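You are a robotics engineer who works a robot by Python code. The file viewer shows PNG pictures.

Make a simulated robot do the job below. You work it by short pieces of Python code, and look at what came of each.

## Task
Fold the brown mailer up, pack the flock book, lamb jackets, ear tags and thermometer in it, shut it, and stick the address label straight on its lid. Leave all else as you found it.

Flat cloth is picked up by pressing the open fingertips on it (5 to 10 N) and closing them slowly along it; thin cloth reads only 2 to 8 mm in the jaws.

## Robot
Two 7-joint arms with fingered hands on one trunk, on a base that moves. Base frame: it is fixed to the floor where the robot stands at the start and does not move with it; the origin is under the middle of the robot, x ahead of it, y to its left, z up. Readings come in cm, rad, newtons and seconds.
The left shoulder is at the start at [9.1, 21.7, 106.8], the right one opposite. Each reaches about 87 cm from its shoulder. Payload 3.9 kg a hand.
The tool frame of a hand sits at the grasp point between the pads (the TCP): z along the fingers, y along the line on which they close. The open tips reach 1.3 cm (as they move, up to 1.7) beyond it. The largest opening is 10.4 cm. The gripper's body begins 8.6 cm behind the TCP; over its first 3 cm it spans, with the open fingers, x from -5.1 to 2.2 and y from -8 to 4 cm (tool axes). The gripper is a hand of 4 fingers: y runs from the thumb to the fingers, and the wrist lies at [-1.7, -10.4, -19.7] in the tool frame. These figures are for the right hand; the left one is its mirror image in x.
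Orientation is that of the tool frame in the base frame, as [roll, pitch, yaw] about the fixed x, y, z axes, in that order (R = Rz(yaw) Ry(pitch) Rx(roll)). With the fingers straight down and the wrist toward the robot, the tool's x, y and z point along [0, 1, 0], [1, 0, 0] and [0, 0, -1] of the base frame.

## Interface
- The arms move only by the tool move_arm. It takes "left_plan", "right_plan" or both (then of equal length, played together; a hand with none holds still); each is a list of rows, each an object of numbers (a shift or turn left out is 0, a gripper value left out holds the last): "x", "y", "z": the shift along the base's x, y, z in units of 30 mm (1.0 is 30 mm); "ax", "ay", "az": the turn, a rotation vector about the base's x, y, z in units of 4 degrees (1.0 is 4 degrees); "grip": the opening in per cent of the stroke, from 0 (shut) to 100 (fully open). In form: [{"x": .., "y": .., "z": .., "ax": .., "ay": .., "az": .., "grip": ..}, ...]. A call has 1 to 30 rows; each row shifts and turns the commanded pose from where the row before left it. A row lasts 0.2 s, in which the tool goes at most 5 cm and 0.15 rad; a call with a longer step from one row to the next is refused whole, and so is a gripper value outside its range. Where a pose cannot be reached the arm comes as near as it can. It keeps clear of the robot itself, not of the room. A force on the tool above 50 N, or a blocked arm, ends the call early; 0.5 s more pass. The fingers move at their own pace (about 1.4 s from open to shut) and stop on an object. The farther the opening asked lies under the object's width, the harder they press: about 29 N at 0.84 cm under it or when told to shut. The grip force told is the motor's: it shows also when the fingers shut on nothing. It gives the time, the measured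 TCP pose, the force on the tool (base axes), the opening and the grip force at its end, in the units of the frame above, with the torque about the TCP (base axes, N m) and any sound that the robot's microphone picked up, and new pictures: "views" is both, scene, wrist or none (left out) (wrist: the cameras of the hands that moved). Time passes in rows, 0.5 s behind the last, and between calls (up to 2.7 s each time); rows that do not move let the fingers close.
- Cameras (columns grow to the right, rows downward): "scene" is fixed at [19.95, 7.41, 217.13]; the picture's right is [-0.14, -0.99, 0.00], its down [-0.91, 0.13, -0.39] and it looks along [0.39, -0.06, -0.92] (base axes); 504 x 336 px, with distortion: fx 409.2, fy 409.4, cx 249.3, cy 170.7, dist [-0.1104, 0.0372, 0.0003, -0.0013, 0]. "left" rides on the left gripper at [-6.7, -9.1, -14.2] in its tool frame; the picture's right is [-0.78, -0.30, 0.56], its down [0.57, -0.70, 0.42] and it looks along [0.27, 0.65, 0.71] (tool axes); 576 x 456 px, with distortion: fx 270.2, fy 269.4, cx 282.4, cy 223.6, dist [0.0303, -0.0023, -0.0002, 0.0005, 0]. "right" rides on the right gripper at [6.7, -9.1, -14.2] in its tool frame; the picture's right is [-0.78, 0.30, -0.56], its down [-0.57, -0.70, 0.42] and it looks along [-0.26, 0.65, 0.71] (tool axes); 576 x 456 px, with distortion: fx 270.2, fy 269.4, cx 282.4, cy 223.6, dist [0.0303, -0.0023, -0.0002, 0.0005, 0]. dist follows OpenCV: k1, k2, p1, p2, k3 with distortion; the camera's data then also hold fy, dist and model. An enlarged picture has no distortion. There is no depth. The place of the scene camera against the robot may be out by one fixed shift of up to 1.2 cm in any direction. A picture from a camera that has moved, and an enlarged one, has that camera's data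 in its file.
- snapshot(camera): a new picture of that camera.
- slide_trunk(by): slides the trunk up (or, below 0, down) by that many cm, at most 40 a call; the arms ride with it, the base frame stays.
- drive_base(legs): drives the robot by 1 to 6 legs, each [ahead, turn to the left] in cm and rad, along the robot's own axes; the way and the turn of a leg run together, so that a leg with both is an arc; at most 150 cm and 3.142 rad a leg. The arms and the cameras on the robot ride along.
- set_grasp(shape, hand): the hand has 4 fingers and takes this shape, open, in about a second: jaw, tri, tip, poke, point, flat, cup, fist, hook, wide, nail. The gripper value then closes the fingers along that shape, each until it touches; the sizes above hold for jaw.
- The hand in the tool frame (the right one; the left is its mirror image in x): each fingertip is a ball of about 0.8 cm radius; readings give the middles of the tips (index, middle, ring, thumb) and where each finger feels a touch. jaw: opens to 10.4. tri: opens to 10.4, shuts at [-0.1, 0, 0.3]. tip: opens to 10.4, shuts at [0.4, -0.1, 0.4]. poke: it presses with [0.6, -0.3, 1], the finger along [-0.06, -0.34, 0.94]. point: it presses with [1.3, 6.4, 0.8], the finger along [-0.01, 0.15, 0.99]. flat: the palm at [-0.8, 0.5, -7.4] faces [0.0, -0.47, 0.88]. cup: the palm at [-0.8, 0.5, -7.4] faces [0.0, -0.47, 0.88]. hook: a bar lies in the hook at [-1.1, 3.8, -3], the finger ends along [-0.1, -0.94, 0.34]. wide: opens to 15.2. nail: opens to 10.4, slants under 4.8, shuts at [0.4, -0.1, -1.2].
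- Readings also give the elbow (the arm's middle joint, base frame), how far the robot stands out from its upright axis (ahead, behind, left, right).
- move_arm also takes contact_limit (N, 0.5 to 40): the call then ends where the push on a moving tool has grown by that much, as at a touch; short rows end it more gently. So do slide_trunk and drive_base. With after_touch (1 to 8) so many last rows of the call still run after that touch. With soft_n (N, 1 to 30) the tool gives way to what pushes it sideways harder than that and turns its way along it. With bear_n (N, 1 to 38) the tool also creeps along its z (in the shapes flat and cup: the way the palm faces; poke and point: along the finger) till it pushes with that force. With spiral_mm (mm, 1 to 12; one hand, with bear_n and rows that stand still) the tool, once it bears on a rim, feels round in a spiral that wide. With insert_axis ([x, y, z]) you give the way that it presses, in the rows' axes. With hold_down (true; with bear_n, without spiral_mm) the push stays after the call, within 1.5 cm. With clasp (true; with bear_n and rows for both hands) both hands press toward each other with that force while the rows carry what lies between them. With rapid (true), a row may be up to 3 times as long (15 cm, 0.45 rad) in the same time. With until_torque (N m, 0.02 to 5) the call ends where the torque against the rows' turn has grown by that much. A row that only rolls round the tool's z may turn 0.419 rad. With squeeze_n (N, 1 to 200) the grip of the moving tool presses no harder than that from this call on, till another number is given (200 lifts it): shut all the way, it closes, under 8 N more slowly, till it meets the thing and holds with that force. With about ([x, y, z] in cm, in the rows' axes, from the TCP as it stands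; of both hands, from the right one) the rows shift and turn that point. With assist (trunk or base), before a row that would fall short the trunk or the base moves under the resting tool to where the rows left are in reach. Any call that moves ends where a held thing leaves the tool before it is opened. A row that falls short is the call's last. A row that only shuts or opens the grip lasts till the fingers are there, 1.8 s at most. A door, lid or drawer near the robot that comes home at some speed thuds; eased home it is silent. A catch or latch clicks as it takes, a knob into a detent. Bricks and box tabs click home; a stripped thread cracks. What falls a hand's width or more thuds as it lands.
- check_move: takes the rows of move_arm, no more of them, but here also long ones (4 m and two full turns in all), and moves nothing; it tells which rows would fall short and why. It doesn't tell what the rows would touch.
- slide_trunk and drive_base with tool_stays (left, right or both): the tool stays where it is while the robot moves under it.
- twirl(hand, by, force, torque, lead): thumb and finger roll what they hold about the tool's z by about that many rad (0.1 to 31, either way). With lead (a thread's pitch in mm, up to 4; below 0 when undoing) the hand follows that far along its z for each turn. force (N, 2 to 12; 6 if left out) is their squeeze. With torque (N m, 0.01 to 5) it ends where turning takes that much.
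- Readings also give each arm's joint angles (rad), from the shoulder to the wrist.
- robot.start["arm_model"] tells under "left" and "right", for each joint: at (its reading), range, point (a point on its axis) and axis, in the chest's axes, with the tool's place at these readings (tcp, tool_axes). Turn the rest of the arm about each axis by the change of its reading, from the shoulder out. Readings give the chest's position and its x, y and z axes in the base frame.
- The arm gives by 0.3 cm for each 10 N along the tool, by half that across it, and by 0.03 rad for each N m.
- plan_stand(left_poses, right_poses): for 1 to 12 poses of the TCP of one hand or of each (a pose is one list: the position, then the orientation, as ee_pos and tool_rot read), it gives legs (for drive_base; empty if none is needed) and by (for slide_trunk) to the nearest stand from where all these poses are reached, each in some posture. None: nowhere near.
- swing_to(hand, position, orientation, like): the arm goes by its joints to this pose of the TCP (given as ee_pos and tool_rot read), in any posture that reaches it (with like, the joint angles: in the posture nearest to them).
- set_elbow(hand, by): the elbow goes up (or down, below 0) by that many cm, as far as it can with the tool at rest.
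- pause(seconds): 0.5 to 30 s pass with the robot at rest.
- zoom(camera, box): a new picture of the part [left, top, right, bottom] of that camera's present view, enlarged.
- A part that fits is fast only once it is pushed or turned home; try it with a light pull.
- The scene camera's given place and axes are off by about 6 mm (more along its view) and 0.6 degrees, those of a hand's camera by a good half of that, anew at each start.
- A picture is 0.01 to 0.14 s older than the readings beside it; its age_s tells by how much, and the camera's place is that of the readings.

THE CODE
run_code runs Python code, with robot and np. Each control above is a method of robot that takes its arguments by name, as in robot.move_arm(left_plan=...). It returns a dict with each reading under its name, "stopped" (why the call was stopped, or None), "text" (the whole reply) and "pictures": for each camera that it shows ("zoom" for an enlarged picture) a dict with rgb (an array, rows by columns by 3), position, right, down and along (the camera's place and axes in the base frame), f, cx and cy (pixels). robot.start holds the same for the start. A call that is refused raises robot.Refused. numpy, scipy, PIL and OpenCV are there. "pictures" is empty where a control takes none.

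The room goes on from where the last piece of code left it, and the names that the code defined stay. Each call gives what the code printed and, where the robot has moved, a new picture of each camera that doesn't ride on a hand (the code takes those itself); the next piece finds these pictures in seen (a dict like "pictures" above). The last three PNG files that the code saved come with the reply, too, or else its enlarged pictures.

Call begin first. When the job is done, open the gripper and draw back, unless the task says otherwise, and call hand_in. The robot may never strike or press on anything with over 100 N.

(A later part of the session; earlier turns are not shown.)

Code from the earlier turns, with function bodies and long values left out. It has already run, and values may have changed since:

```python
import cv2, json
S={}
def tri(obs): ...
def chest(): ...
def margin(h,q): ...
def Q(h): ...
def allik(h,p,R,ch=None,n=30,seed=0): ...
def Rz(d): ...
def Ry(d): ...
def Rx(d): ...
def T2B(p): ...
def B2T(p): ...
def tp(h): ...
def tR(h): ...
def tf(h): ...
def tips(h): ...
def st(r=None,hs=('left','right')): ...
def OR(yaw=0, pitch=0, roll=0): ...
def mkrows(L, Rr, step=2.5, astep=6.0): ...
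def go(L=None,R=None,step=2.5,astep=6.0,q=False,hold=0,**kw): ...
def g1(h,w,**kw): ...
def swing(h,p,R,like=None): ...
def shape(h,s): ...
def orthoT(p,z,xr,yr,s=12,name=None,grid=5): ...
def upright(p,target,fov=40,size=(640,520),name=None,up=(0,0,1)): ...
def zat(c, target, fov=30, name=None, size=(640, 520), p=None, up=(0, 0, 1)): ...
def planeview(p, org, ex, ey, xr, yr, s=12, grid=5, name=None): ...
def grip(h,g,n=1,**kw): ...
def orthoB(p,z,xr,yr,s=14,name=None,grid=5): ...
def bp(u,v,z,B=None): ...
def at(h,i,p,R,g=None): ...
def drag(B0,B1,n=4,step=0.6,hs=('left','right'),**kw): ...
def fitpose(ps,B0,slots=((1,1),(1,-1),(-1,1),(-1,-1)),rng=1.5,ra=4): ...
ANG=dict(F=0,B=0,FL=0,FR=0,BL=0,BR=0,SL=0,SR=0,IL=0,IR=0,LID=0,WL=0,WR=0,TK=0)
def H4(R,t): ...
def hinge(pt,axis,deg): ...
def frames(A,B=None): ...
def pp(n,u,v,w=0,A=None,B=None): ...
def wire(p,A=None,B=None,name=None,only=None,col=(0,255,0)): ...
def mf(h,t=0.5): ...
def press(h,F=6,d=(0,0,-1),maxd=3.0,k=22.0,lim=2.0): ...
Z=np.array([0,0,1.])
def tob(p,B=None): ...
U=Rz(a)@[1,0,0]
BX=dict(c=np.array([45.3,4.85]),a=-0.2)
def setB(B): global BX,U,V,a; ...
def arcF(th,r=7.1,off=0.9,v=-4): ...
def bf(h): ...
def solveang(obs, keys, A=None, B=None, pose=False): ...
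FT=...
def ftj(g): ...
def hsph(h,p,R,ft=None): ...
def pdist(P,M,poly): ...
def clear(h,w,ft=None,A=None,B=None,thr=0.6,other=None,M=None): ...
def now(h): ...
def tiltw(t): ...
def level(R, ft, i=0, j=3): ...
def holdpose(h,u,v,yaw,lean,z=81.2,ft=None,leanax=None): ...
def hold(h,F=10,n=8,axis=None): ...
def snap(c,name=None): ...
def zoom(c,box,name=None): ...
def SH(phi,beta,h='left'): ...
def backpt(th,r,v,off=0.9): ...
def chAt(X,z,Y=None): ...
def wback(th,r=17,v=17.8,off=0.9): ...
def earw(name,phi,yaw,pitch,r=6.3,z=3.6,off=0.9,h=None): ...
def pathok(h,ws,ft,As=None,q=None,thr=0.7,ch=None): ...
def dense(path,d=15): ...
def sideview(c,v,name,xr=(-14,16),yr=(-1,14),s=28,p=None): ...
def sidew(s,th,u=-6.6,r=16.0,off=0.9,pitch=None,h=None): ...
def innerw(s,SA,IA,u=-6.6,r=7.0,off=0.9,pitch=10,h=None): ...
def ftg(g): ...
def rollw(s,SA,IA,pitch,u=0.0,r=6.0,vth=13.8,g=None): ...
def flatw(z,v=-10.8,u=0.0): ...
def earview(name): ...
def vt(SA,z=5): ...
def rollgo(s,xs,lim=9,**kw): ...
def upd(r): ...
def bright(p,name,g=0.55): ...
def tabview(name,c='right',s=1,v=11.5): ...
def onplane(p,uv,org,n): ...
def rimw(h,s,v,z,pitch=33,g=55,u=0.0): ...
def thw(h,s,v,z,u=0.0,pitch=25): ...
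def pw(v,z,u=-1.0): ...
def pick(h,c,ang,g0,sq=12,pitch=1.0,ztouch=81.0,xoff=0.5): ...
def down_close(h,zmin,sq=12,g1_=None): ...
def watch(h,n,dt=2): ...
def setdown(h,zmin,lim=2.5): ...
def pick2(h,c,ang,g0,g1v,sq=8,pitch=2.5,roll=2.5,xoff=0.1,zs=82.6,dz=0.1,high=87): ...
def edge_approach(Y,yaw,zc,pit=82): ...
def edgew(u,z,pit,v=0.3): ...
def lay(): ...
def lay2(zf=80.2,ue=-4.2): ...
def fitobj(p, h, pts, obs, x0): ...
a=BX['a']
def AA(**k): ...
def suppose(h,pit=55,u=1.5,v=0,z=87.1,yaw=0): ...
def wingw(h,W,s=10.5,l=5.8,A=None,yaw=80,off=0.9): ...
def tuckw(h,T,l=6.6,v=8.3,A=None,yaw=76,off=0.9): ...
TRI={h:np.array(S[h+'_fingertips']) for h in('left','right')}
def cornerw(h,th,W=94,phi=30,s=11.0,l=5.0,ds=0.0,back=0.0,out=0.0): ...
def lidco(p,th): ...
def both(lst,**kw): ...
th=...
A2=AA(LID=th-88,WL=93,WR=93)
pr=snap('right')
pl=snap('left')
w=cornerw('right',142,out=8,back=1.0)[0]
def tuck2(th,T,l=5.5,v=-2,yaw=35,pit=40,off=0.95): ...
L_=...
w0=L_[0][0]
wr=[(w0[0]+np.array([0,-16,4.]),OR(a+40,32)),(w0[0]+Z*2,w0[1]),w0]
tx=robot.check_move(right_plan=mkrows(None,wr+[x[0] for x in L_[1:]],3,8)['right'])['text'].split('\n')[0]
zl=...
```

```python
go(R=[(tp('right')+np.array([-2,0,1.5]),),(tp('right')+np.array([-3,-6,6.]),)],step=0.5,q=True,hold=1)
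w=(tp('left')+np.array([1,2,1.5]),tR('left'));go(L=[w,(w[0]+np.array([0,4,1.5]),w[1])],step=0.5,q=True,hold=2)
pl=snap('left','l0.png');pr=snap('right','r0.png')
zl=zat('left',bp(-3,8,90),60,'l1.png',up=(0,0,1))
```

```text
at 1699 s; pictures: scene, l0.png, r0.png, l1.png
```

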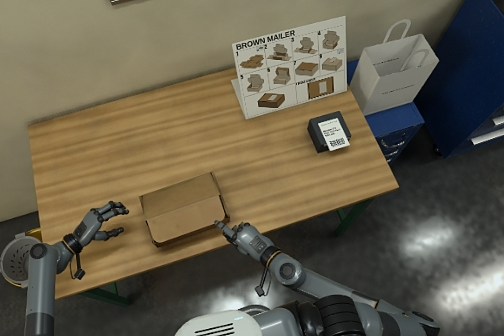

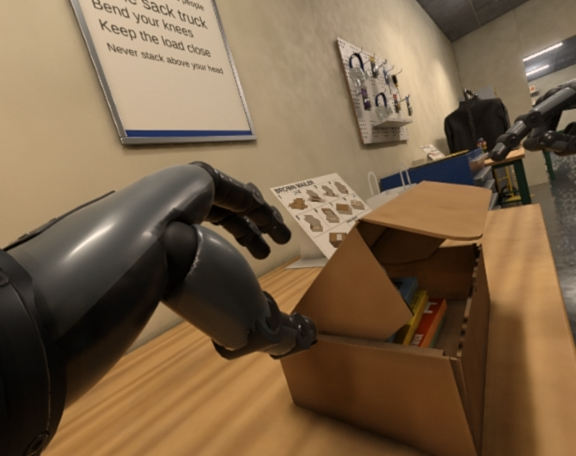

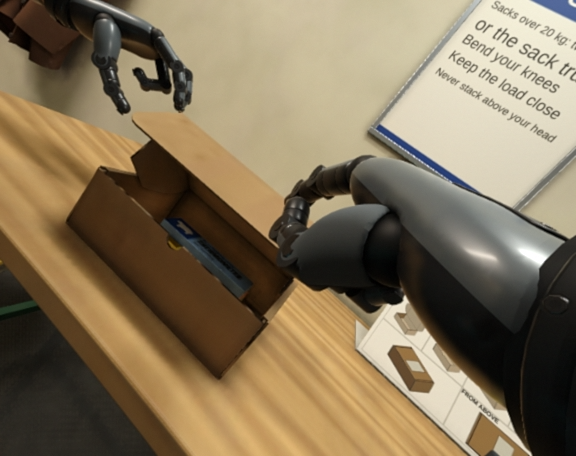

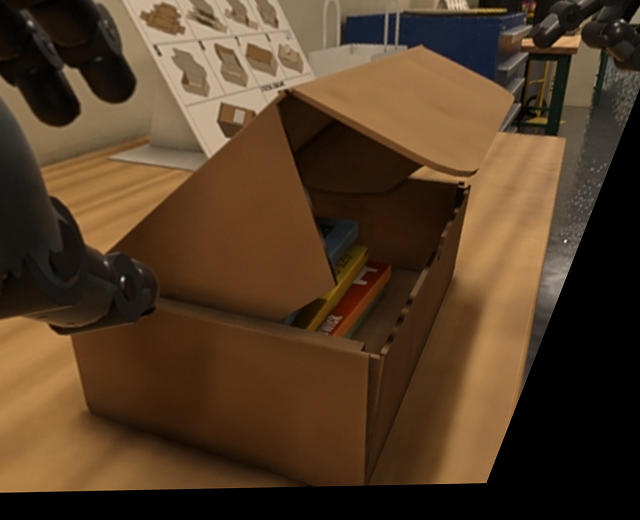

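```python
obs=[(zl,'SL',(8.25,12.7),(91,411)),(zl,'SL',(-8.25,21.1),(369,358)),(zl,'LID',(32.5,11.8),(287,92)),(zl,'LID',(32.5,-11.8),(421,47)),(zl,'WL',(29.2,19.2),(335,287)),(zl,'F',(-16.45,-12.4),(469,186)),(zl,'F',(-16.45,12.4),(380,357)),(zl,'TK',(39,-11.3),(513,97)),
 (pr,'SR',(-8.25,-12.7),(220,378)),(pr,'SL',(-8.25,12.7),(66,222)),(pr,'F',(-16.45,12.4),(101,167)),(pr,'F',(-16.45,-12.4),(265,321))]
A2,B2=solveang(obs,['LID','TK','F'],pose=True)
wire(zl,A2,B2,'l1.png');wire(pr,A2,B2,'r0.png')
```

```text
{'LID': 52.8, 'TK': 63.0, 'F': 87.5} {'c': array([47.92,  2.06]), 'a': np.float64(1.1939428127934957)} res [ 3.  2.  3. -1. -3.  4.  4.  2. -1.  3.  2.  0. -1. -2. -9. -6. -5.  4.  0.  1.  1.  2. -3.  2.]
at 1699 s; pictures: l1.png, r0.png
```

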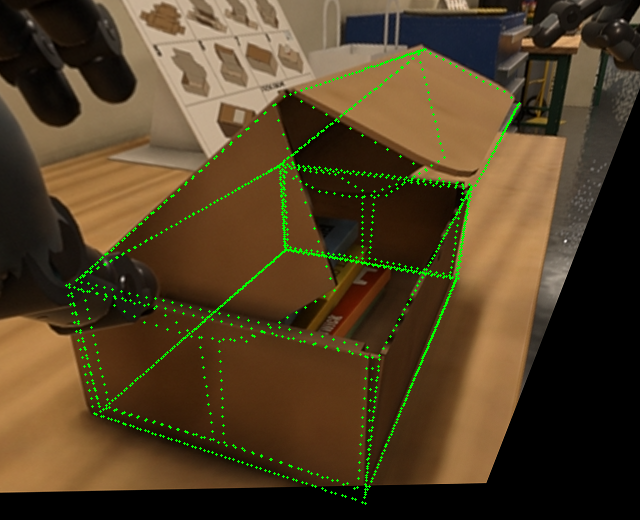

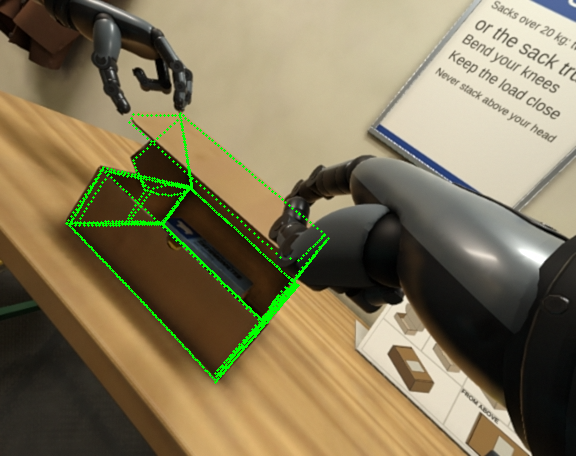

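```python
setB(B2);ANG.update(LID=52.8,TK=63,F=88)
def pinw(th,T,l=5.5,v=-1.0,gap=0.0,off=0.95):
    A=AA(LID=th-ANG['B'],TK=T);M=frames(A)['LID'];sv,vv,dv=M[:3,0],M[:3,1],M[:3,2]
    ft=TRI['right'];t=ft[3];f=(ft[0]+ft[1])/2;Ln=np.linalg.norm((f-t)[1:])
    P=pp('TK',32.5+l,v,-off,A);d=(P-(M@[16.4,0,0,1])[:3])@dv;dd=d+0.95+gap;ds=np.sqrt(max(0.01,Ln*Ln-dd*dd))
    e=-ds*sv-dd*dv;pit=np.degrees(np.arctan2(e[2],e@U))+np.degrees(np.arctan2((f-t)[2],(f-t)[1]))
    return at('right',t,P,OR(a,pit)),A,pit
L_=[pinw(141,50,gap=0.8),pinw(141,63,gap=0.4),pinw(142,85,gap=0.2),pinw(144,105),pinw(151,105,l=5.0),pinw(157,104,l=4.2),pinw(163,101,l=2.8)]
print([round(x[2]) for x in L_])
pathok('right',[x[0] for x in L_],TRI['right'],[x[1] for x in L_],thr=1.2)
ftl=np.array(FT['jaw100'])*[-1,1,1];Rb=OR(a-84.3,0,0)
wb=at('left',(ftl[0]+ftl[3])/2,bp(9.55,0.5,85.6),Rb);print([tob(wb[0]+Rb@t) for t in ftl])
wl=[(bp(4,26,102),OR(a-50,10,-25)),(bp(11,18,99),OR(a-84,0)),(wb[0]+Z*11+U*1.5,Rb),(wb[0]+U*1.2,Rb),wb]
pathok('left',wl,'jaw100',thr=1.5)
print(robot.check_move(left_plan=mkrows(wl,None,3,8)['left'])['text'].split('\n')[0])
print(clear('left',wb,'jaw100',thr=2,other=hsph('right',L_[2][0][0],L_[2][0][1],TRI['right'])));st()
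```

```text
[13, 19, 34, 35, 32, 27, 18]
0 {('LID', 'f0'): 0.9, ('LID', 'f1'): 0.8, ('TK', 'f0'): 0.9, ('TK', 'f1'): 0.8, ('TK', 'th'): 0.1, ('hand', 'f0', 'f0'): 14.9} e 0.0 m 0.46 j4
1 {('LID', 'f0'): 0.5, ('LID', 'f1'): 0.4, ('TK', 'f0'): 0.6, ('TK', 'f1'): 0.5, ('TK', 'th'): 0.1, ('hand', 'f0', 'f0'): 14.9} e 0.0 m 0.48 j4
2 {('LID', 'f0'): 0.3, ('LID', 'f1'): 0.2, ('TK', 'f0'): 0.6, ('TK', 'f1'): 0.5, ('TK', 'th'): 0.0, ('hand', 'f0', 'f0'): 14.9} e 0.0 m 0.58 j4
3 {('LID', 'f0'): 0.1, ('LID', 'f1'): 0.0, ('LID', 'f2'): 1.1, ('TK', 'f2'): 1.1, ('TK', 'th'): 0.1, ('hand', 'f0', 'f0'): 14.8} e 0.0 m 0.66 j4
4 {('LID', 'f0'): 0.1, ('LID', 'f1'): 0.0, ('LID', 'f2'): 1.0, ('TK', 'f2'): 1.0, ('TK', 'th'): 0.1, ('hand', 'f0p', 'f0'): 14.8} e 0.0 m 0.68 j4
5 {('LID', 'f0'): 0.1, ('LID', 'f1'): 0.0, ('TK', 'th'): 0.1, ('hand', 'f0p', 'f0'): 14.8} e 0.0 m 0.67 j2
6 {('F', 'th'): 1.1, ('LID', 'f0'): 0.1, ('LID', 'f1'): 0.0, ('TK', 'th'): 0.1, ('hand', 'f0p', 'f0'): 14.8} e 0.0 m 0.65 j4
[array([ 9.58, -5.48, 85.49]), array([11.95, -5.28, 85.4 ]), array([14.33, -5.02, 85.77]), array([ 9.52,  6.48, 85.71])]
0 {('hand', 'f0', 'f0'): 33.4} e 0.0 m 0.63 j6
1 {('hand', 'f0', 'f0'): 28.9} e 0.0 m 0.64 j6
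2 {('hand', 'f0', 'f0'): 22.0} e 0.0 m 0.80 j6
3 {('B', 'f0'): 1.4, ('B', 'th'): 1.2, ('LID', 'f0'): 1.4, ('LID', 'th'): 1.2, ('hand', 'cam', 'f0'): 20.7} e 0.0 m 0.63 j2
4 {('B', 'f0p'): 1.0, ('B', 'f0'): 0.2, ('B', 'thp'): 1.1, ('B', 'th'): 0.0, ('LID', 'f0p'): 1.0, ('LID', 'f0'): 0.2, ('LID', 'thp'): 1.0, ('LID', 'th'): 0.0, ('hand', 'cam', 'f0'): 19.9} e 0.0 m 0.70 j2
every row is in reach
{('B', 'f0p'): 1.0, ('B', 'f0'): 0.2, ('B', 'thp'): 1.1, ('B', 'th'): 0.0, ('LID', 'f0p'): 1.0, ('LID', 'f0'): 0.2, ('LID', 'thp'): 1.0, ('LID', 'th'): 0.0, ('hand', 'cam', 'f0'): 7.8}
L p [46.26 20.72 96.84] rpy [-29. -45. -41.] F [-0.7 -0.1 -0.1] open 5.47 gF 0.1 qm 0.44(j5)
R p [31.84 -9.91 95.87] rpy [  0. -38.  28.] F [-0.1 -0.6  0.3] open 9.61 gF 0.1 qm 0.29(j4)
at 1699 s; pictures: scene
```

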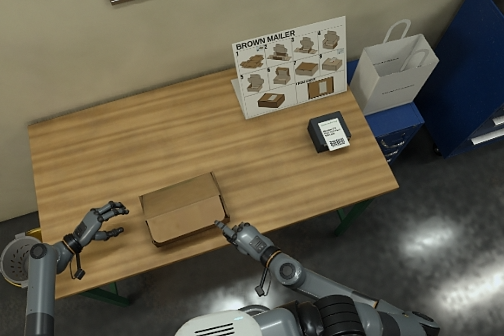

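```python
go(L=wl[:1],step=1.5,astep=5,q=True)
shape('left','jaw');grip('left',100)
go(L=wl[1:4],step=1.5,astep=5,q=True,hold=1)
go(L=wl[4:],step=0.2,q=True,hold=3);print([tob(t) for t in tips('left')],bf('left'),S.get('left_touch'))
shape('right','tri');grip('right',52);print(S['right_fingertips'])
w0=L_[0][0];wr=[(w0[0]+np.array([-2,-4,4.]),OR(a+10,22)),(w0[0]+Z*1.5,w0[1]),w0]
print(robot.check_move(right_plan=mkrows(None,wr+[x[0] for x in L_[1:]],3,8)['right'])['text'].split('\n')[0]);pathok('right',wr,None,thr=1.2)
go(R=wr,step=1,astep=4,q=True,hold=2);print(bf('right'),S.get('right_touch'))
pr=snap('right');wire(pr,ANG,BX,'r0.png',only=['TK','F','LID'])
pl=snap('left');wire(pl,ANG,BX,'l0.png',only=['TK','B','LID'])
```

```text
[array([ 9.43, -5.42, 85.45]), array([11.77, -5.28, 85.3 ]), array([14.16, -4.95, 85.8 ]), array([ 9.53,  6.55, 85.62])] [-0.1 -0.   0.2] None
[[1.02, 3.32, 0.37], [-1.06, 3.29, 0.45], [-2.96, -0.7, -5.43], [-0.03, -3.41, 0.35]]
every row is in reach
0 {('hand', 'f0', 'cam'): 12.4} e 0.0 m 0.19 j4
1 {('hand', 'f0', 'cam'): 7.8} e 0.0 m 0.44 j4
2 {('LID', 'f0'): 0.7, ('LID', 'f1'): 0.6, ('TK', 'f0'): 0.7, ('TK', 'f1'): 0.6, ('TK', 'th'): 1.2, ('hand', 'f0', 'cam'): 7.6} e 0.0 m 0.46 j4
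[ 0.2  0.6 -0.3] None
at 1719 s; pictures: scene, r0.png, l0.png
```

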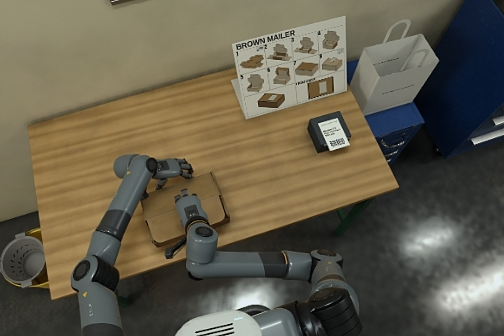

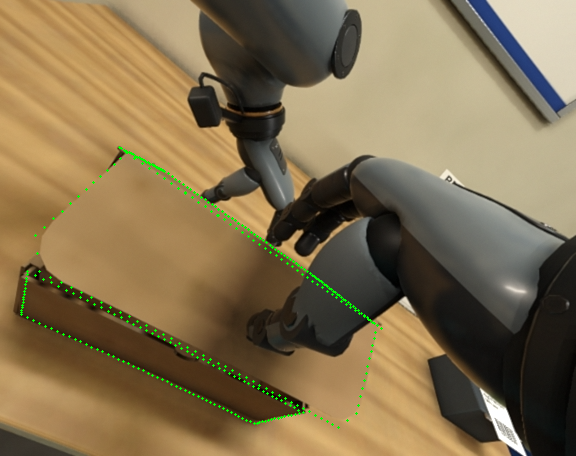

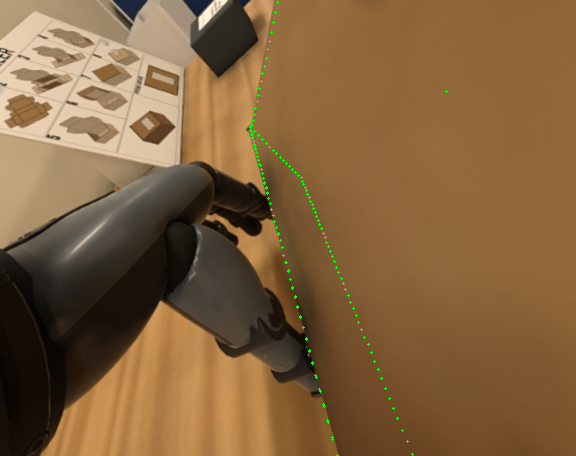

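```python
TRI['right']=np.array([[1.02,3.4,0.4],[-1.06,3.37,0.45],[-2.96,-0.7,-5.43],[0.0,-3.43,0.33]])
for k in (dict(th=141,T=63,gap=0.4),dict(th=141,T=75,gap=0.3),dict(th=142,T=87,gap=0.2),dict(th=143,T=97,gap=0.1),dict(th=145,T=105)):
    x=pinw(**k);go(R=x[0],step=0.3,astep=2,q=True,hold=3);print(k,bf('right'),bf('left'),[t is not None for t in S.get('right_touch') or []],[t is not None for t in S.get('left_touch') or []])
pr=snap('right');wire(pr,x[1],BX,'r0.png',only=['TK','F','LID'])
zr=zat('right',bp(-7.5,8,91),40,up=(0,0,1));wire(zr,x[1],BX,'r1.png',only=['TK','F','LID'])
z=zat('scene',bp(-6,-8,91),7,up=(1,0,0));wire(z,x[1],BX,'s1.png',only=['TK','F','LID'])
```

```text
{'th': 141, 'T': 63, 'gap': 0.4} [0.2 0.  0.7] [-0.  -0.1  0.3] [False, False, False, True] []
{'th': 141, 'T': 75, 'gap': 0.3} [-1.2  0.4  0.6] [ 0.3 -0.2 -0.2] [False, False, False, True] []
{'th': 142, 'T': 87, 'gap': 0.2} [-1.3 -0.4  1.5] [-0.3  0.2  0.3] [False, False, False, True] []
{'th': 143, 'T': 97, 'gap': 0.1} [-2.6  0.   1.7] [ 0.4 -0.3 -0.2] [False, False, False, True] [True, False, False, False]
{'th': 145, 'T': 105} [-2.8 -0.6  1.7] [ 1.3 -0.2 -0.1] [False, False, False, True] [True, False, False, True]
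at 1727 s; pictures: scene, r0.png, r1.png, s1.png
```

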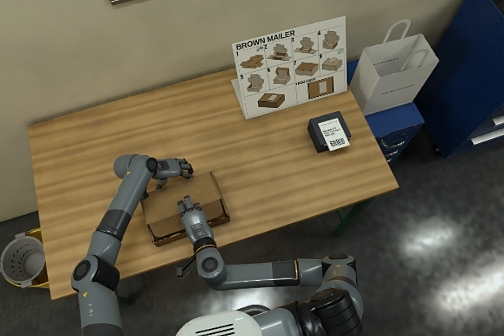

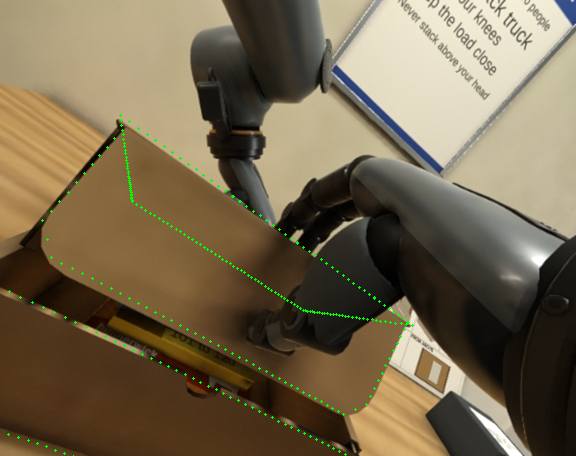

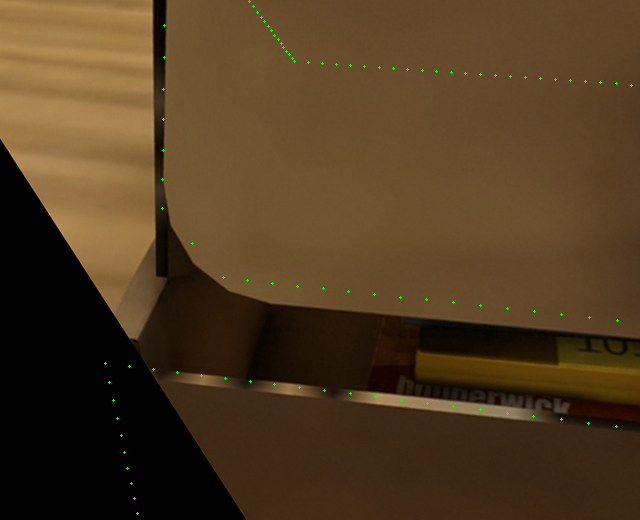

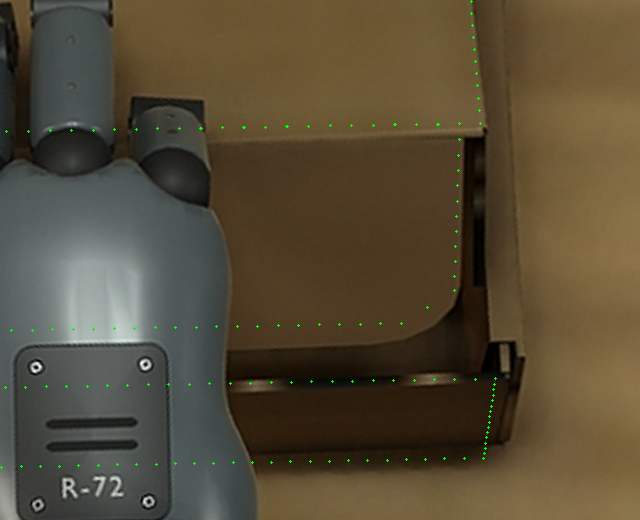

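```python
for k in (dict(th=146,T=107.5),dict(th=150,T=108,l=5.2)):
    x=pinw(**k);go(R=x[0],step=0.2,astep=1.5,q=True,hold=3);print(k,bf('right'),bf('left'),[t is not None for t in S.get('right_touch') or []],[t is not None for t in S.get('left_touch') or []])
zr=zat('right',bp(-7.5,6,90),40,up=(0,0,1));wire(zr,x[1],BX,'r1.png',only=['TK','F','LID'])
z=zat('scene',bp(-6,0,90),14,'s1.png',up=(1,0,0),size=(900,400))
```

```text
{'th': 146, 'T': 107.5} [-2.6 -0.9  1.8] [ 1.3 -0.3 -0.2] [False, False, False, True] [True, False, False, True]
{'th': 150, 'T': 108, 'l': 5.2} [-1.4 -0.4  1.8] [ 1.2  0.1 -0.2] [False, False, False, True] [True, False, False, True]
at 1732 s; pictures: scene, r1.png, s1.png
```

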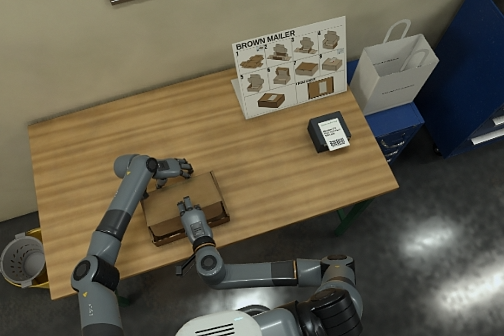

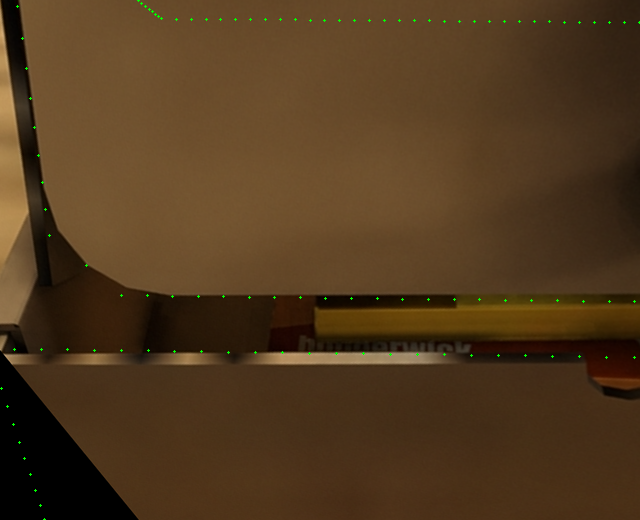

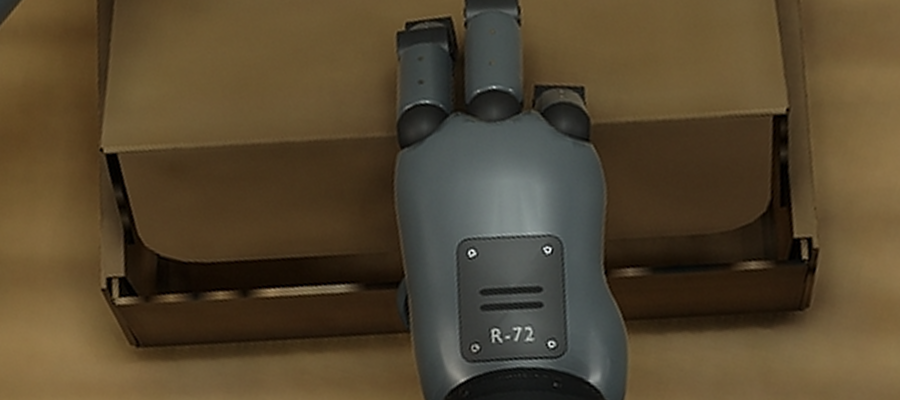

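```python
for k in (dict(th=154,T=106.5,l=4.8),dict(th=158,T=105,l=4.0),dict(th=162,T=102,l=3.0)):
    x=pinw(**k);go(R=x[0],step=0.2,astep=1.5,q=True,hold=3);print(k,bf('right'),bf('left'),[t is not None for t in S.get('right_touch') or []],[t is not None for t in S.get('left_touch') or []])
    if np.abs(bf('right')).max()>7: break
pr=snap('right');wire(pr,x[1],BX,'r0.png',only=['TK','F','LID'])
z=zat('scene',bp(-6,0,90),14,'s1.png',up=(1,0,0),size=(900,400))
```

```text
{'th': 154, 'T': 106.5, 'l': 4.8} [-2.   0.1  2.7] [1.6 0.1 0. ] [True, True, False, True] [True, False, False, True]
{'th': 158, 'T': 105, 'l': 4.0} [-1.3  0.5  2.9] [ 0.9  0.  -0.2] [True, True, False, True] [True, False, False, True]
{'th': 162, 'T': 102, 'l': 3.0} [-0.6 -0.9  2.8] [ 1.   0.  -0.3] [False, True, False, True] [True, False, False, False]
at 1741 s; pictures: scene, r0.png, s1.png
```

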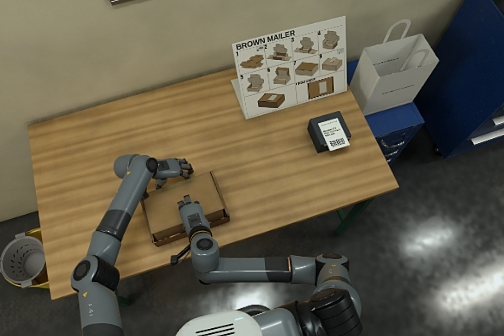

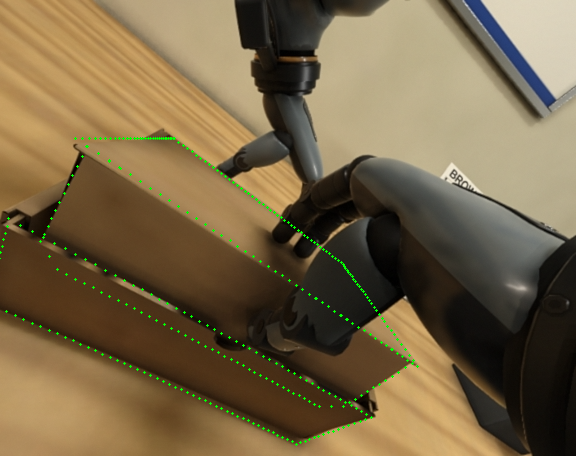

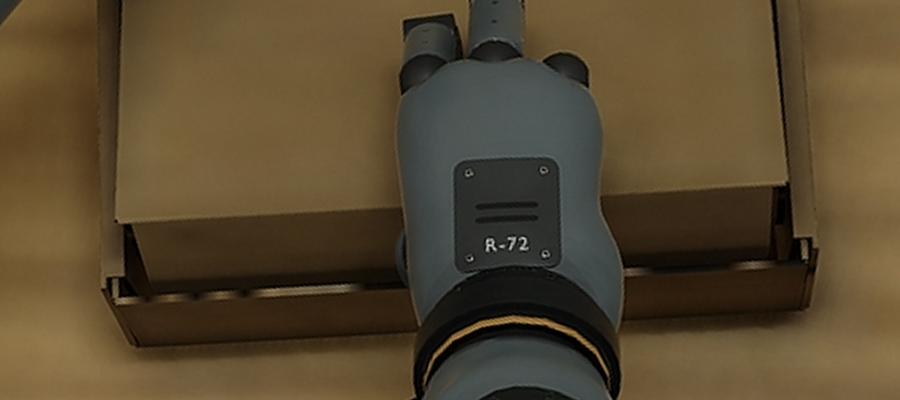

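```python
go(R=[(tp('right')-U*1.2+Z*0.3,),(tp('right')-U*2+Z*2.5,)],step=0.4,q=True)
grip('right',90);ft=np.array(S['right_fingertips']);f=(ft[0]+ft[1])/2
def lidpush(th,s=14.3,v=0,pit=12,off=0.95):
    return at('right',f,pp('LID',16.4+s,v,-off,AA(LID=th-ANG['B'])),OR(a,pit))
print(clear('right',lidpush(158),None,AA(LID=162-88,TK=98),thr=1.5),clear('right',lidpush(181),None,AA(LID=92,TK=90),thr=1.5))
go(R=lidpush(157),step=0.8,astep=3,q=True,hold=1)
for th in (165,170,174,177):
    go(R=lidpush(th),step=0.2,astep=1.5,q=True,hold=3);print(th,bf('right'),bf('left'))
    if np.abs(bf('right')).max()>8: break
pr=snap('right','r0.png')
```

```text
{('LID', 'f0'): 1.0, ('LID', 'f1'): 1.0} {('LID', 'f0'): -0.2, ('LID', 'f1'): -0.2, ('TK', 'f0'): 1.0, ('TK', 'f1'): 1.0}
165 [0.7 0.2 2.1] [0.7 0.1 0. ]
170 [ 0.5 -0.8  1.9] [ 0.5 -0.1  0.1]
174 [ 0.5 -0.2  1.7] [ 0.6 -0.1 -0.1]
177 [0.6 0.2 1.1] [ 1.1 -0.4 -0.1]
at 1760 s; pictures: scene, r0.png
```

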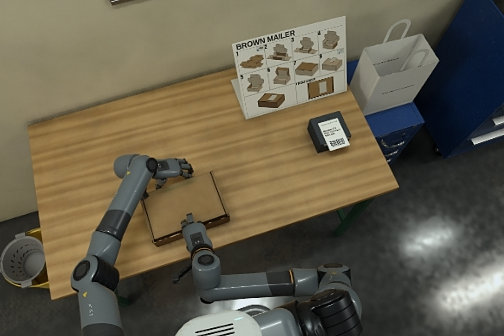

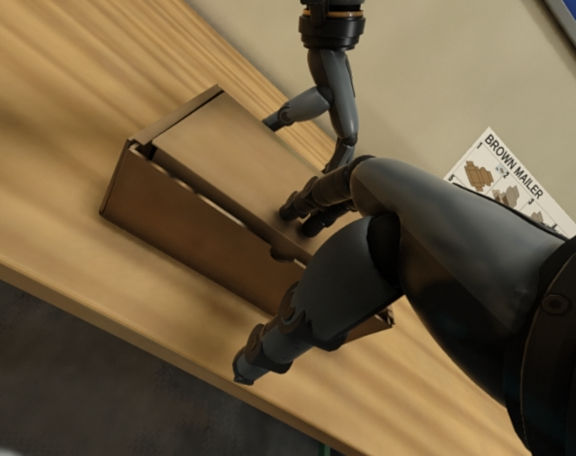

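```python
for i in range(9):
    go(R=[(tp('right')-Z*0.2,)],step=0.2,q=True,hold=3);print(tob(tips('right')[1]),bf('right'))
    if bf('right')[2]>6: break
pr=snap('right','r0.png')
zr=zat('right',bp(-6,9,88),35,'r1.png',up=(0,0,1))
```

```text
[-6.01 -1.07 89.85] [-0.6 -0.3  1.7]
[-5.93 -1.33 89.71] [-0.3  0.1  1.5]
[-5.92 -1.17 89.44] [0.2 0.2 1.5]
[-6.1  -1.01 89.16] [ 0.1 -0.1  1. ]
[-6.13 -1.15 89.09] [-0.1 -0.1  1.6]
[-5.95 -1.15 89.01] [-0.7 -0.2  2.9]
[-6.08 -1.21 88.96] [-1.5 -0.7  5. ]
[-6.07 -1.2  88.94] [-1.7 -0.9  7. ]
at 1776 s; pictures: scene, r0.png, r1.png
```

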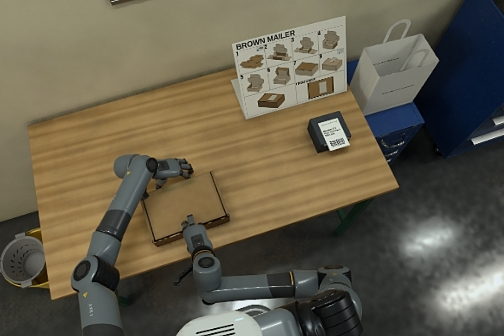

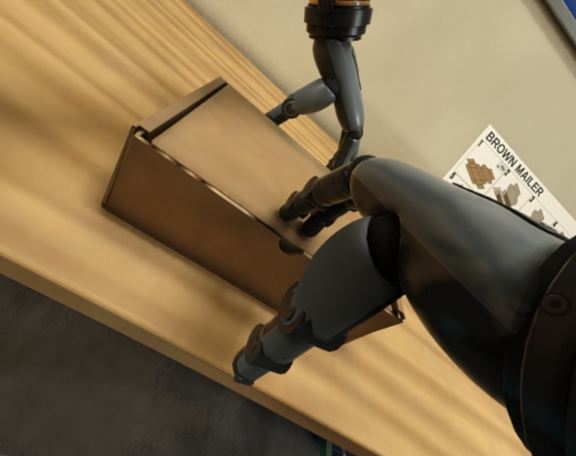

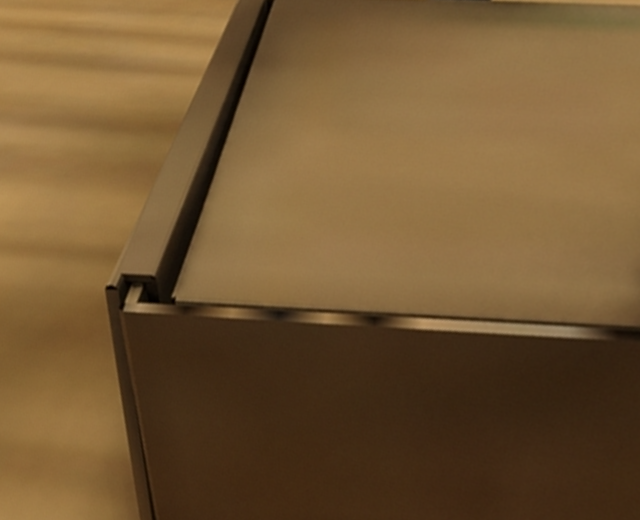

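```python
print(mf('right',5))
go(R=[(tp('right')+Z*1.2,)],step=0.15,q=True)
go(R=[(tp('right')+Z*2.0,)],step=0.5,q=True,hold=2)
zr=zat('right',bp(-6,9,88),35,'r1.png',up=(0,0,1))
go(L=[(tp('left')+U*1.5,),(tp('left')+U*2+Z*10,),(bp(3,24,97),OR(a-75,25))],step=1,astep=4,q=True)
mf('right',10)
zr=zat('right',bp(-6,9,88),35,'r2.png',up=(0,0,1))
pl=snap('left','l0.png')
```

```text
[-1.32 -1.21  8.37]
at 1805 s; pictures: scene, r1.png, r2.png, l0.png
```

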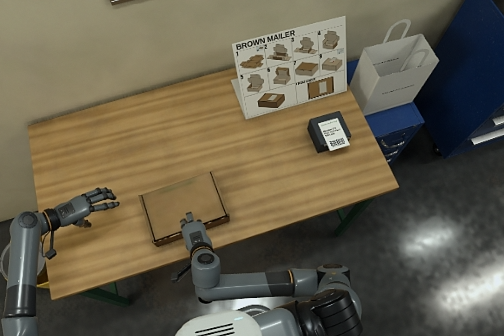

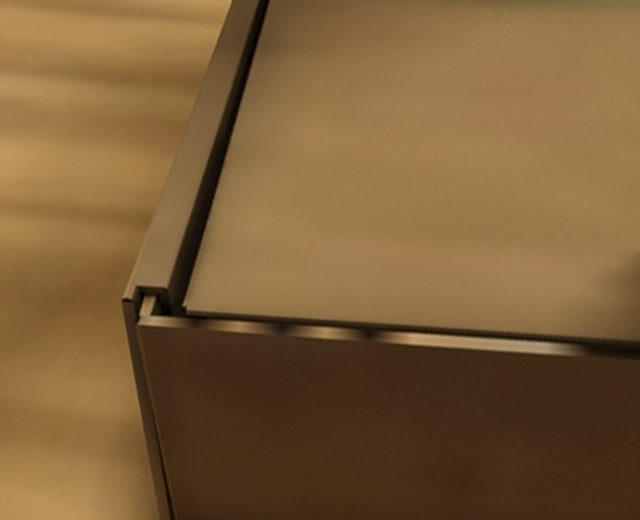

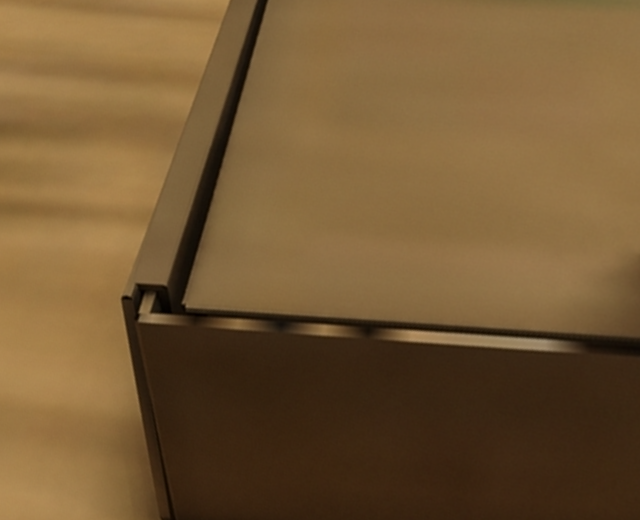

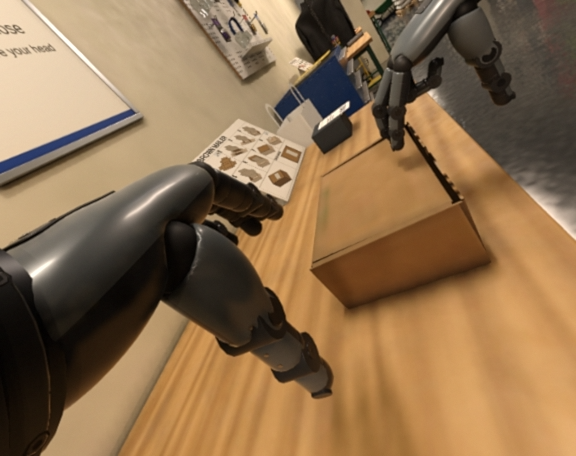

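```python
ANG.update(LID=92.5,TK=89)
wr=[(tp('right')+Z*6,),(np.array([40,-25,98.]),OR(0,15)),(np.array([44,-57,96.]),OR(-5,25))]
print(robot.check_move(right_plan=mkrows(None,wr,3,8)['right'])['text'].split('\n')[0])
go(R=wr,step=2.5,hold=2);print(Q('right'))
p1=snap('right','r0.png')
z1=zat('right',(57,-55,87),40,'r1.png')
zs=zat('scene',(58,-55,87),9,'s1.png',up=(1,0,0))
```

```text
every row is in reach
  | left_mean force: [-0.12, 0.22, 0.25]
  | right_mean force: [0.38, -0.36, 0.19]
R p [ 44.19 -56.89  95.83] rpy [  0. -25.  -5.] F [ 0.5 -0.2  0.1] open 9.28 gF 0.1 qm 0.67(j1)
[-0.48  1.28 -0.05  1.64  0.16 -0.01  1.13]
at 1811 s; pictures: scene, r0.png, r1.png, s1.png
```

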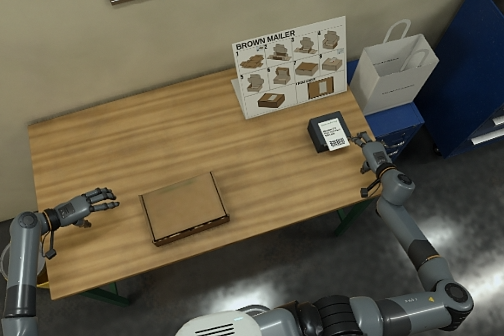

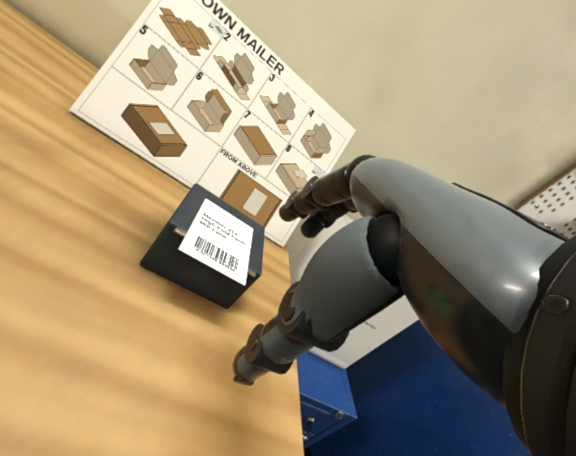

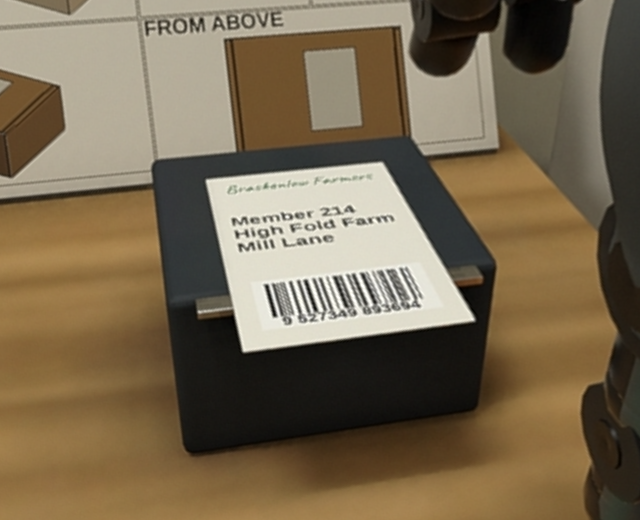

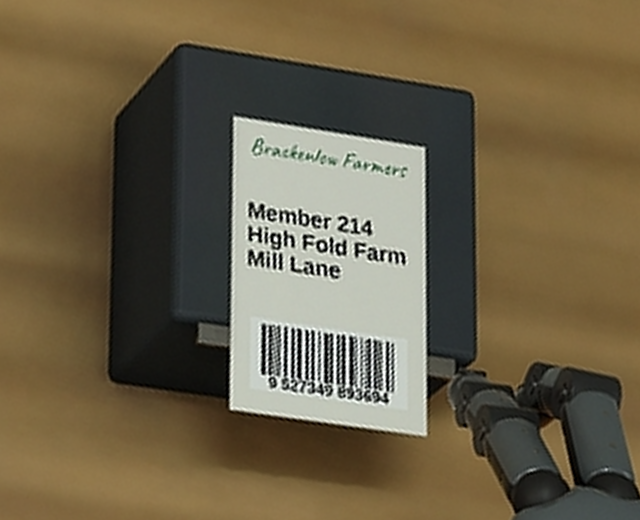

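```python
c1=zoom('right',[212,155,292,235],'c1.png')
c2=zoom('right',[108,90,198,170],'c2.png')
c3=zoom('scene',[298,72,342,104],'c3.png')
```

```text
at 1811 s; pictures: c1.png, c2.png, c3.png
```

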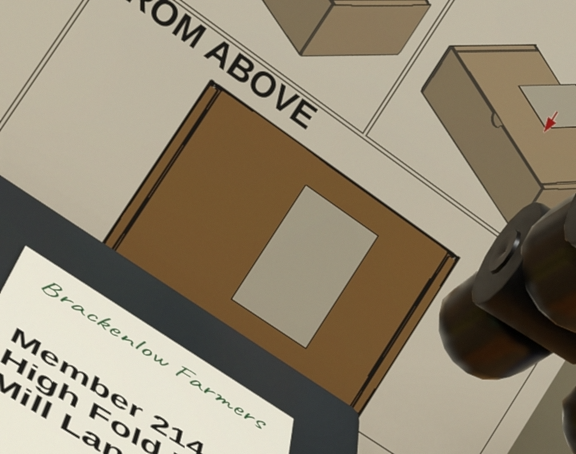

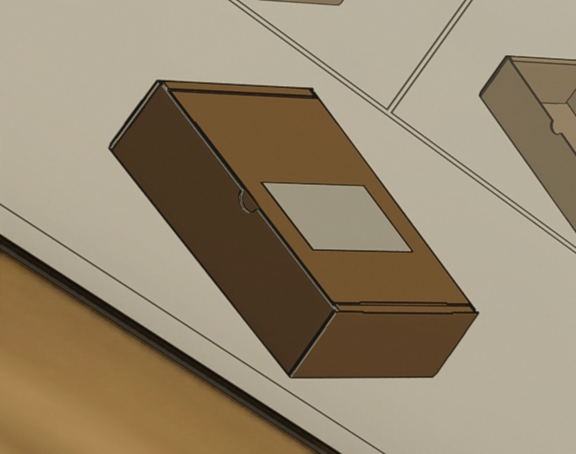

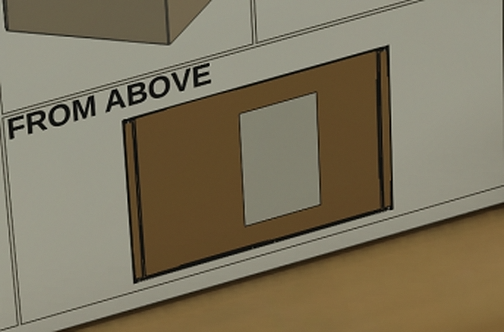

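```python
def rect(src,lab):
    # src: back-left, back-right, front-right, front-left outer corners -> (u,v)
    H=cv2.getPerspectiveTransform(np.float32(src),np.float32([(8.35,12.8),(8.35,-12.8),(-8.35,-12.8),(-8.35,12.8)]))
    P=cv2.perspectiveTransform(np.float32([lab]),H)[0];print(P.round(2).tolist(),'centre',P.mean(0))
rect([(122.5,120.5),(388.5,45.5),(392.5,209),(134,283)],[(239.5,113),(316.5,92),(321,205),(245,226.5)])
rect([(312,88),(478,313),(336,309),(158,80)],[(364.5,186),(413,251.5),(313,249.5),(261,182)])
wr=[(np.array([42,-50,93.]),OR(-5,45))]
go(R=wr,step=2,hold=2,q=True)
z2=zat('right',(57,-55,87),45,'r2.png')
```

```text
[[5.840000152587891, 1.7100000381469727], [5.760000228881836, -5.739999771118164], [-5.809999942779541, -5.769999980926514], [-5.789999961853027, 1.7300000190734863]] centre [-0.   -2.02]
[[6.019999980926514, 1.940000057220459], [6.0, -5.559999942779541], [-5.639999866485596, -5.739999771118164], [-5.630000114440918, 1.909999966621399]] centre [ 0.19 -1.86]
at 1812 s; pictures: scene, r2.png
```

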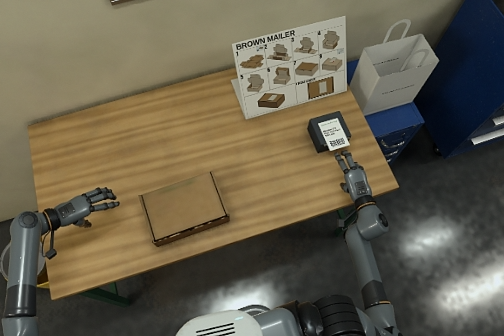

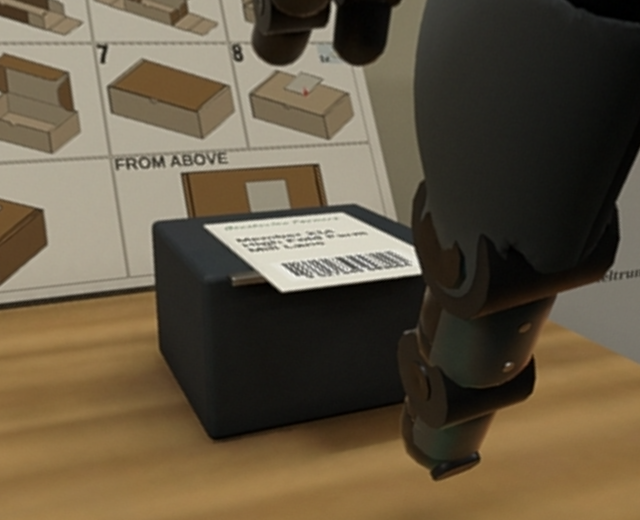

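```python
for n,o in dict(NL=[(z1,(242,352)),(z2,(281,292)),(zs,(230,409))],NR=[(z1,(475,321)),(zs,(427,435))],FL=[(z1,(207,179)),(z2,(204,224)),(zs,(233,116))],FR=[(z1,(384,162)),(z2,(341,212)),(zs,(426,146))],bar=[(z1,(197,312)),(z2,(232,281)),(zs,(199,344))],barR=[(z1,(482,279)),(zs,(452,376))],foot=[(z1,(187,453)),(z2,(212,439)),(zs,(110,380))]).items():
    X,e=tri(o);print(n,B2T(X),np.round(e,2))
o=orthoT(z1,87.35,(48,68),(-64,-46),s=30,name='o1.png',grid=1)
```

```text
NL [ 51.54 -51.28  87.62] [0.08 0.14 0.07]
NR [ 51.5  -58.93  87.64] [0.03 0.03]
FL [ 62.9  -51.33  87.72] [0.14 0.14 0.03]
FR [ 62.95 -58.94  87.68] [0.15 0.19 0.04]
bar [ 53.9  -50.1   87.55] [0.11 0.16 0.09]
barR [ 54.01 -60.1   87.4 ] [0.08 0.08]
foot [ 54.94 -49.24  80.23] [0.09 0.1  0.03]
at 1812 s; pictures: o1.png
```

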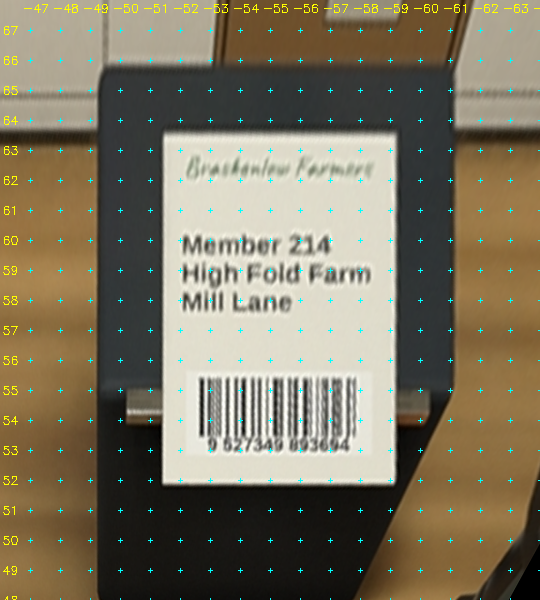

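```python
go(R=[(np.array([44,-54,92.]),OR(0,50))],q=True)
grip('right',30);print(S['right_fingertips'],S['right_opening'])
Rl=OR(0,64);wl0=(np.array([48.0,-55.05,87.7]),Rl);wl1=(np.array([52.55,-55.05,87.7]),Rl)
pathok('right',[wl0,wl1],None,thr=3)
tx=robot.check_move(right_plan=mkrows(None,[wl0,wl1,(np.array([54,-55,94.]),OR(0,45))],3,8)['right'])['text'].split('\n')[0];print(tx)
if tx.startswith('every'):
    go(R=wl0,step=1,astep=3,hold=2);print(Q('right'))
    p3=snap('right','r0.png');z3=zat('right',(53,-55,87.5),45,'r2.png')
```

```text
[[0.89, 2.33, 0.42], [-1.1, 2.33, 0.33], [-3.0, -0.72, -5.46], [-0.04, -2.58, 0.35]] 3.09
0 {('hand', 'cam', 'f0'): 69.6} e 0.0 m 0.87 j4
1 {('table', 'wrist'): 2.7, ('hand', 'cam', 'f0'): 68.5} e 0.0 m 0.74 j4
every row is in reach
  | left_mean force: [-0.05, -0.11, 0.01]
  | right_mean force: [-0.11, 0.05, -0.18]
R p [ 48.07 -55.28  87.73] rpy [ -0. -64.   0.] F [-0.3  0.4 -1.2] open 3.19 gF 0.0 qm 0.83(j4)
[-0.02  0.52  0.11  0.87 -0.    0.89  0.53]
at 1817 s; pictures: scene, r0.png, r2.png
```

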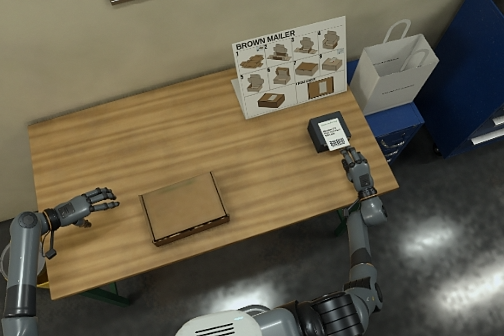

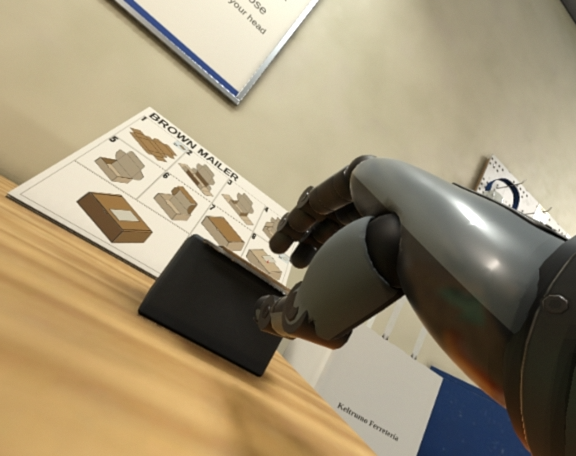

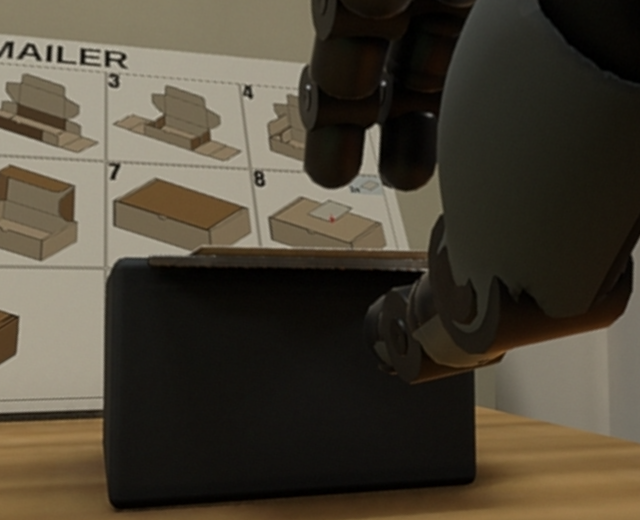

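```python
X,e=tri([(z1,(242,352)),(z2,(281,292)),(z3,(202,246))]);print(B2T(X),e)
zl_=B2T(X)[2]
go(R=[(np.array([52.55,-55.0,zl_+0.2]),Rl)],step=0.4,hold=2,contact_limit=2.5);print(tips('right'))
grip('right',14,squeeze_n=12);print(S['right_opening'],S.get('right_touch'),tf('right'))
z4=zat('right',(53,-55,87.5),45,'r2.png')
```

```text
[ 51.58 -51.27  87.64] [0.09232759247392316, 0.1269583760894604, 0.05981447776852186]
  | left_mean force: [0.0, -0.28, -0.01]
  | right_mean force: [0.15, 0.31, 0.25]
R p [ 52.61 -54.82  87.84] rpy [ -0. -64.   1.] F [-0.1  0.   0.6] open 3.19 gF 0.0 qm 0.65(j4)
[[ 54.   -53.92  89.75]
 [ 54.03 -55.92  89.85]
 [ 47.41 -57.86  89.58]
 [ 51.8  -54.87  85.37]]
1.39 None [-0.1  -0.59  0.3 ]
at 1821 s; pictures: scene, r2.png
```

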